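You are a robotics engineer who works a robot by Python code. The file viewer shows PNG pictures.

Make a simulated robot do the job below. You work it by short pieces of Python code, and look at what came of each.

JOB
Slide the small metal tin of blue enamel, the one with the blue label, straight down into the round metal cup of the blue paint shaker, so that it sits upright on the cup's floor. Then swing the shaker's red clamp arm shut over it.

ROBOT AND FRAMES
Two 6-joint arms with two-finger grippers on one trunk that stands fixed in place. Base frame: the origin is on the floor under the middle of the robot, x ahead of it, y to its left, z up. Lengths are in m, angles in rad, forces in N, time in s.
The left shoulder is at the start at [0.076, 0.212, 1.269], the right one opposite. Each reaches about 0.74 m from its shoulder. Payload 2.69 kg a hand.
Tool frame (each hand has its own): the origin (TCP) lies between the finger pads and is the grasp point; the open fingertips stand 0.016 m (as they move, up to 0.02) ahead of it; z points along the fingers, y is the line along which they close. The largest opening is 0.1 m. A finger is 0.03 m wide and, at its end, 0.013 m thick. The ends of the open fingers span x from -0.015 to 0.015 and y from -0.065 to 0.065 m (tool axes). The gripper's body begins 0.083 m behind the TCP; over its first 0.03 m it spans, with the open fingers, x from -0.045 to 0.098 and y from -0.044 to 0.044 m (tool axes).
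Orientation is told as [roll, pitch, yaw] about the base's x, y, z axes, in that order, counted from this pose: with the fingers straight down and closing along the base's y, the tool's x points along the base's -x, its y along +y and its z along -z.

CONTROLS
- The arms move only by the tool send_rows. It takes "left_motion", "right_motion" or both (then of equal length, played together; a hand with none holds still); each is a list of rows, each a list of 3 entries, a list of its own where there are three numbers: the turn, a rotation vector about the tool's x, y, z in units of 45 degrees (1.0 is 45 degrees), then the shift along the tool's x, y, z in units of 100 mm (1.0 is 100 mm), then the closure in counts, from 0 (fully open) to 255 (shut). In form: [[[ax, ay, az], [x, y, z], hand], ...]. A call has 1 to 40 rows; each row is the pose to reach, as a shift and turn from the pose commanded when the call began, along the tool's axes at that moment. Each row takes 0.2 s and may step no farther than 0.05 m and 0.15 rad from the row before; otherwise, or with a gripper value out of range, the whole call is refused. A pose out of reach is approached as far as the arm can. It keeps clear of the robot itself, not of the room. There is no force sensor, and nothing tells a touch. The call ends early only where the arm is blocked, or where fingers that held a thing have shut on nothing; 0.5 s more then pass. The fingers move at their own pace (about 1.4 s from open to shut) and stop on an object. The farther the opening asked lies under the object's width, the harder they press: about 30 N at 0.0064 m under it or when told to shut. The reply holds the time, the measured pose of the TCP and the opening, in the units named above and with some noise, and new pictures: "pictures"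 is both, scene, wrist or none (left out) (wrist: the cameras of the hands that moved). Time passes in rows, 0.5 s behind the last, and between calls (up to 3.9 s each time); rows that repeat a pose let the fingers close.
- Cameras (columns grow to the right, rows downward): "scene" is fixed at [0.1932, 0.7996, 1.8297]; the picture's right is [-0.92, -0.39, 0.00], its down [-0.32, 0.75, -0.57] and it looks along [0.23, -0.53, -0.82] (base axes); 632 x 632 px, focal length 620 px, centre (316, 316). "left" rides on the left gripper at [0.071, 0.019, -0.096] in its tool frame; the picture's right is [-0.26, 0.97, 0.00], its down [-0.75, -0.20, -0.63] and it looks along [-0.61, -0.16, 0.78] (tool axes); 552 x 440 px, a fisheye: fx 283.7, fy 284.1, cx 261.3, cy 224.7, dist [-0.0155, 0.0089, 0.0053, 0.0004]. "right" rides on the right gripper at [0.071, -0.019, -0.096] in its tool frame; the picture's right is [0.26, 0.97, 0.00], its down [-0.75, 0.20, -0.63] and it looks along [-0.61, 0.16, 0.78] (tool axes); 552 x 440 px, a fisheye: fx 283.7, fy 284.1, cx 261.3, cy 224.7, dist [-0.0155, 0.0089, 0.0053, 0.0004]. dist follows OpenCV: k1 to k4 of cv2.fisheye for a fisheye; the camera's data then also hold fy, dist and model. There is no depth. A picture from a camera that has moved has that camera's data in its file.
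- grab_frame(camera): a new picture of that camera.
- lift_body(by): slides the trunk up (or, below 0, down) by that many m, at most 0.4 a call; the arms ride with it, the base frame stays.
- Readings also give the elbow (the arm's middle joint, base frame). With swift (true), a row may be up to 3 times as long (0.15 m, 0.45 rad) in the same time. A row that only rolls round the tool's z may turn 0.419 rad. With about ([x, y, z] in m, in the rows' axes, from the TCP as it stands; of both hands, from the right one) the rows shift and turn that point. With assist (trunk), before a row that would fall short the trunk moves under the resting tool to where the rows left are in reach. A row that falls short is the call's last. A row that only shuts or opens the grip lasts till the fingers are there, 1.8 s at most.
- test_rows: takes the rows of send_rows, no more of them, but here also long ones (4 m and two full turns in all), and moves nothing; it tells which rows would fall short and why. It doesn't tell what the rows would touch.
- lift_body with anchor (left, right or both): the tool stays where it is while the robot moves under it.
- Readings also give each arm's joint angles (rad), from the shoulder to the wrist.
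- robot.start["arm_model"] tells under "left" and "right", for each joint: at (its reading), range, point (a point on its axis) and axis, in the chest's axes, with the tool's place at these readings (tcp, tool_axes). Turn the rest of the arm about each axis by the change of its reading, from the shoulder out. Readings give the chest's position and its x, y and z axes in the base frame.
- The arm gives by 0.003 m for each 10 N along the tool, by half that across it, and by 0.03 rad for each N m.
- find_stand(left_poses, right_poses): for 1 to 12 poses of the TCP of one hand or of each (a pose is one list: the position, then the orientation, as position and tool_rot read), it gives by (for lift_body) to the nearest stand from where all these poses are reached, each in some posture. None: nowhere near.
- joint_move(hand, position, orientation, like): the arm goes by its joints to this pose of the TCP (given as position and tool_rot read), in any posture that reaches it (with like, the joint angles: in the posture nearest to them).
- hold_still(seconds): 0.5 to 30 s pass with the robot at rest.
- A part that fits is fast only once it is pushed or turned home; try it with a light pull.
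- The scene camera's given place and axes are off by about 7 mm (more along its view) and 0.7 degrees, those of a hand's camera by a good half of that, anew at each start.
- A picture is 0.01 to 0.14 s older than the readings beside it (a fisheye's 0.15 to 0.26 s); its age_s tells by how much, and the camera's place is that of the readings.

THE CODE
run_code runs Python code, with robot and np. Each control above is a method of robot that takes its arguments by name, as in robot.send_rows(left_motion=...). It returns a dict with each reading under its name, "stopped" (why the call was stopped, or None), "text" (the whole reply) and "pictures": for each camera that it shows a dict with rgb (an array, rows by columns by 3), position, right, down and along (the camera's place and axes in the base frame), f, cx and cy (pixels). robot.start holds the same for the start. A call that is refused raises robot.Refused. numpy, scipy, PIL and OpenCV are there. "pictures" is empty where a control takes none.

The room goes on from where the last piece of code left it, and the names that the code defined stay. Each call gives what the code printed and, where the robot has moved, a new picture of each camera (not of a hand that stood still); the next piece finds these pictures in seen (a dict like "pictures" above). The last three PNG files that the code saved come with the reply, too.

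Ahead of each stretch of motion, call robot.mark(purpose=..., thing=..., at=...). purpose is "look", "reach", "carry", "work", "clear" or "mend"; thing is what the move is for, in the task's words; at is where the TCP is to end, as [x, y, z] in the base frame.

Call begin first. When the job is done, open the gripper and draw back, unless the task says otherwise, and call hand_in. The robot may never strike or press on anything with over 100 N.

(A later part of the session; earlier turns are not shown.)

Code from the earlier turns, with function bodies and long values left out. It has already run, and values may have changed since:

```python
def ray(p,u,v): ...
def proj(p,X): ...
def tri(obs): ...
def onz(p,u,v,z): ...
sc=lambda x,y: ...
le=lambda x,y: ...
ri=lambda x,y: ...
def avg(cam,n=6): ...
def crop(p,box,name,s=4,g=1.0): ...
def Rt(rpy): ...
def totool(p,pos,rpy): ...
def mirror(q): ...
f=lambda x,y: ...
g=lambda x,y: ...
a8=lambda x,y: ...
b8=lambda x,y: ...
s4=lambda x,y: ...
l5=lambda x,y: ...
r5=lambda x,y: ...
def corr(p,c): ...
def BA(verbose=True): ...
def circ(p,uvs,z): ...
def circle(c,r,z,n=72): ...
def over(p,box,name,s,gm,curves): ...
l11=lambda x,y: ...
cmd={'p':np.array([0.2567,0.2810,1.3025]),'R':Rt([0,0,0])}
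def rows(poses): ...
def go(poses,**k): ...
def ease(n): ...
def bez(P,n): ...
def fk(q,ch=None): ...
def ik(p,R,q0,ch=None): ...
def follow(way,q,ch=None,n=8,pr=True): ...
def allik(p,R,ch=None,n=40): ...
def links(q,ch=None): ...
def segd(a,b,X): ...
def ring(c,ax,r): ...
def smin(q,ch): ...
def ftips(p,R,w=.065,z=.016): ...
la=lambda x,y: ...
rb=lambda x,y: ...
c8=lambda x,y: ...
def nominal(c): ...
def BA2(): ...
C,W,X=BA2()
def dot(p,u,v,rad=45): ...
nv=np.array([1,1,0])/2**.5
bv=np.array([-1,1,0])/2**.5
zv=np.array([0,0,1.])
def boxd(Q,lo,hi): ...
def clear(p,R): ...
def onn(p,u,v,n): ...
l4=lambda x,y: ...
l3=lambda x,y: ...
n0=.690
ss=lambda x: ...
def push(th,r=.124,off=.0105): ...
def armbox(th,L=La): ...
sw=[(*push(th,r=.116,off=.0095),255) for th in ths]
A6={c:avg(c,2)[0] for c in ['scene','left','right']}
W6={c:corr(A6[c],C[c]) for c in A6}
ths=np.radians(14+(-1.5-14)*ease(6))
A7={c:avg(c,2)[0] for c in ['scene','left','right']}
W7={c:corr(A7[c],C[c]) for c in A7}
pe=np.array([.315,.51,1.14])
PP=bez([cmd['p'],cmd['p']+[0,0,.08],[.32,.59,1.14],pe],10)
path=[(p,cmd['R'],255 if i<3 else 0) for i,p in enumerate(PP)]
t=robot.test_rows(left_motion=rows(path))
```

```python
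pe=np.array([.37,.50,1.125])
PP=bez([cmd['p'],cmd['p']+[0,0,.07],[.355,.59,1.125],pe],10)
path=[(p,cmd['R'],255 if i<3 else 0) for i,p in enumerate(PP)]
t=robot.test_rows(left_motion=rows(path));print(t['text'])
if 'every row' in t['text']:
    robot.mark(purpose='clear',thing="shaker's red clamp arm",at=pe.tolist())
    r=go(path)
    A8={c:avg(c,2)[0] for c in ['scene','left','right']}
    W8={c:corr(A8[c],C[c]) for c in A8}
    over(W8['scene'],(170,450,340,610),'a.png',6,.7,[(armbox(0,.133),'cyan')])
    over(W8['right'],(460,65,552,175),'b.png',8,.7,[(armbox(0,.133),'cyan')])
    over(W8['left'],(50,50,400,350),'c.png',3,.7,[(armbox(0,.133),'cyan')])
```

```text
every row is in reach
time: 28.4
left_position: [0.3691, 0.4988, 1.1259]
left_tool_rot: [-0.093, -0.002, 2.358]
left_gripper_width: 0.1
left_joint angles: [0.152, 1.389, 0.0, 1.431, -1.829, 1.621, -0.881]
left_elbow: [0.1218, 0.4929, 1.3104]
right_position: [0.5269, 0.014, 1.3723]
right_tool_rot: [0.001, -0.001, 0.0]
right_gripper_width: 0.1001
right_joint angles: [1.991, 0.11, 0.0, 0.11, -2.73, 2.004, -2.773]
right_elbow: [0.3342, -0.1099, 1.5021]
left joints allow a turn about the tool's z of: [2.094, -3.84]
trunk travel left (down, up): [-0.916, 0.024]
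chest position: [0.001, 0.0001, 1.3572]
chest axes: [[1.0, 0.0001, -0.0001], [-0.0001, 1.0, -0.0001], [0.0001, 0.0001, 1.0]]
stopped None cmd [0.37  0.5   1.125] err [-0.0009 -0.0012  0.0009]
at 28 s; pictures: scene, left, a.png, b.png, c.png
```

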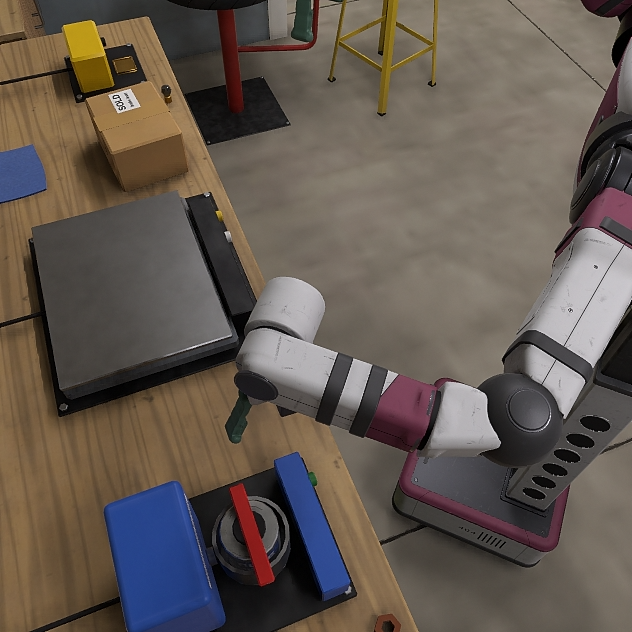

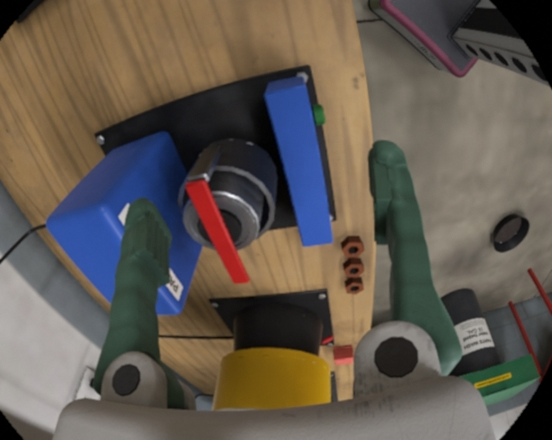

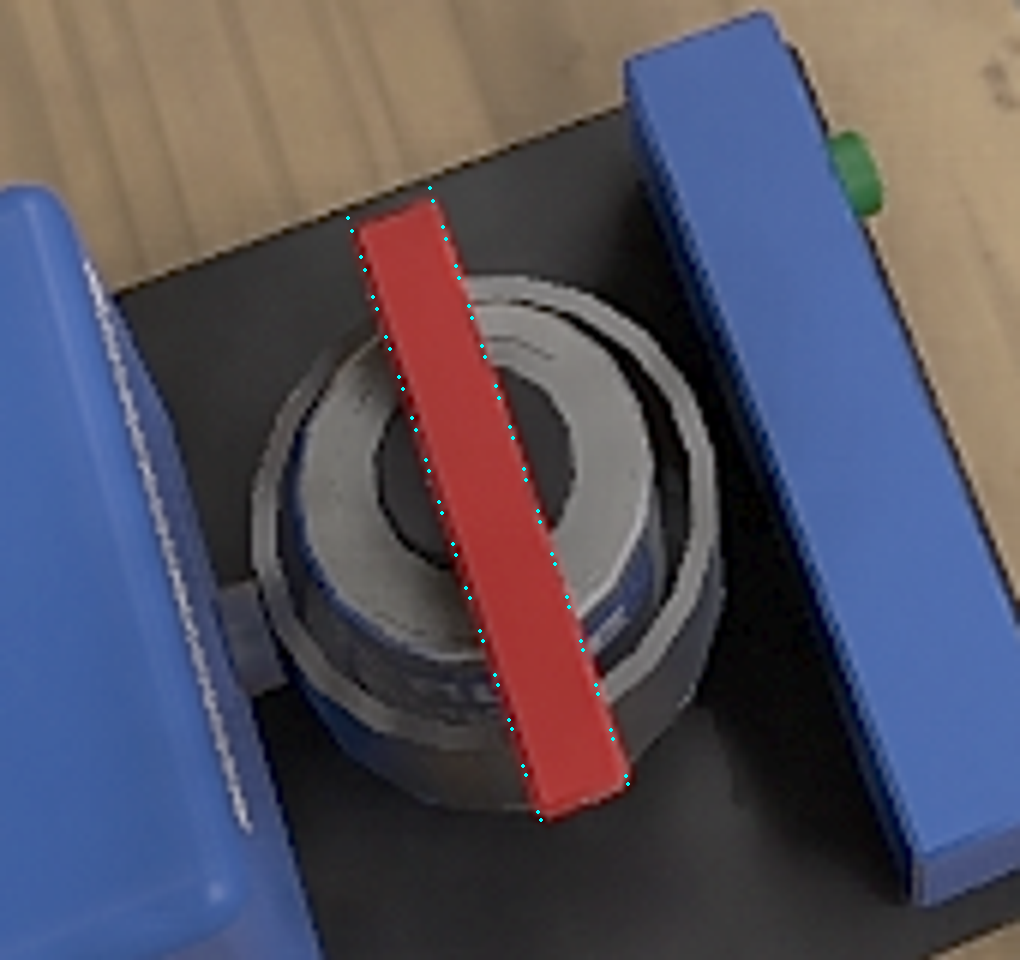

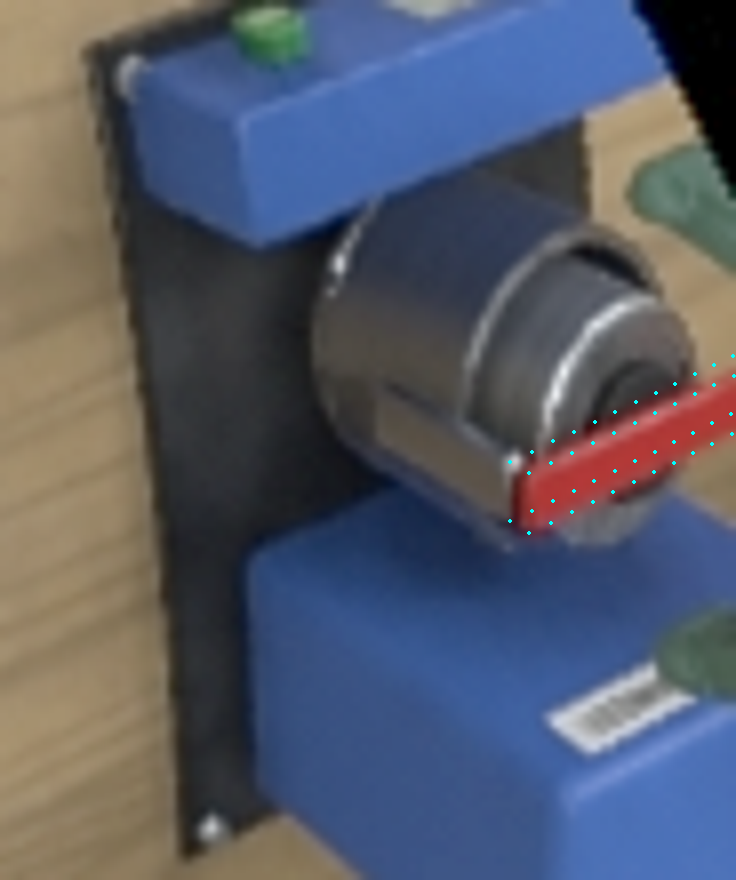

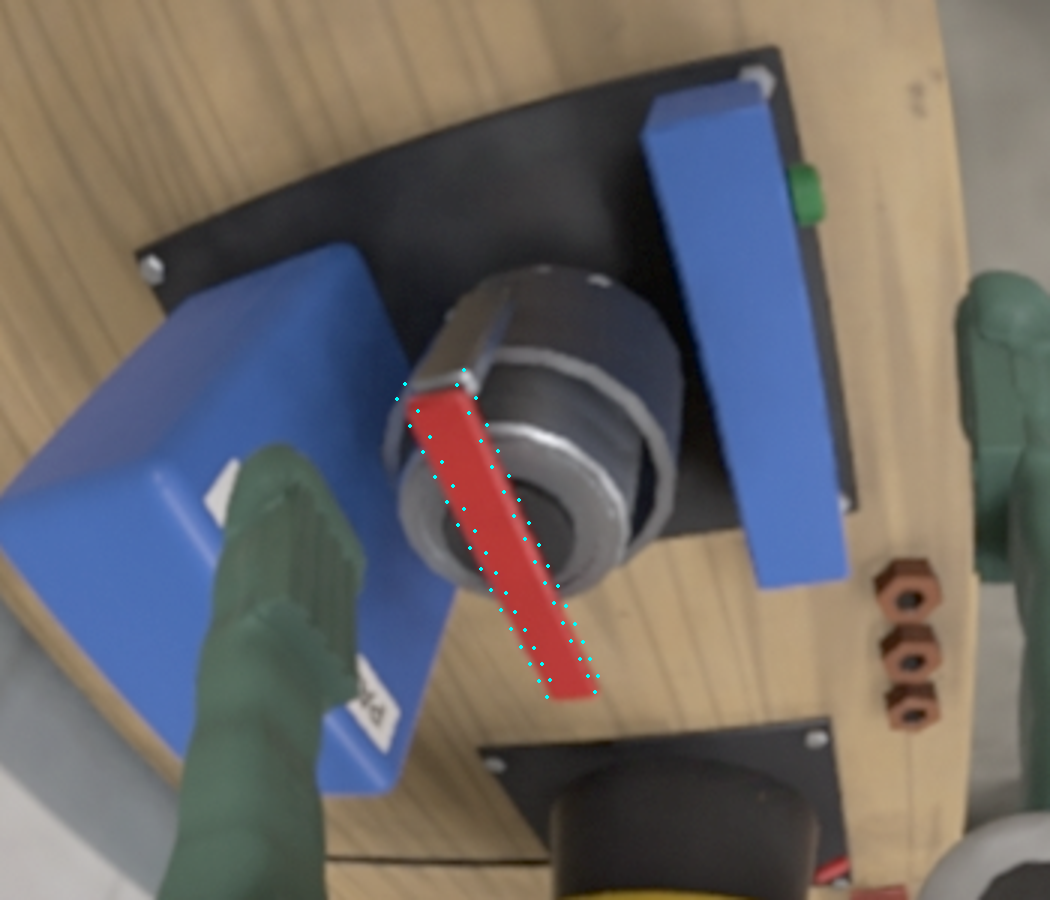

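Request:
hand_in()

```text
Handed in.
```

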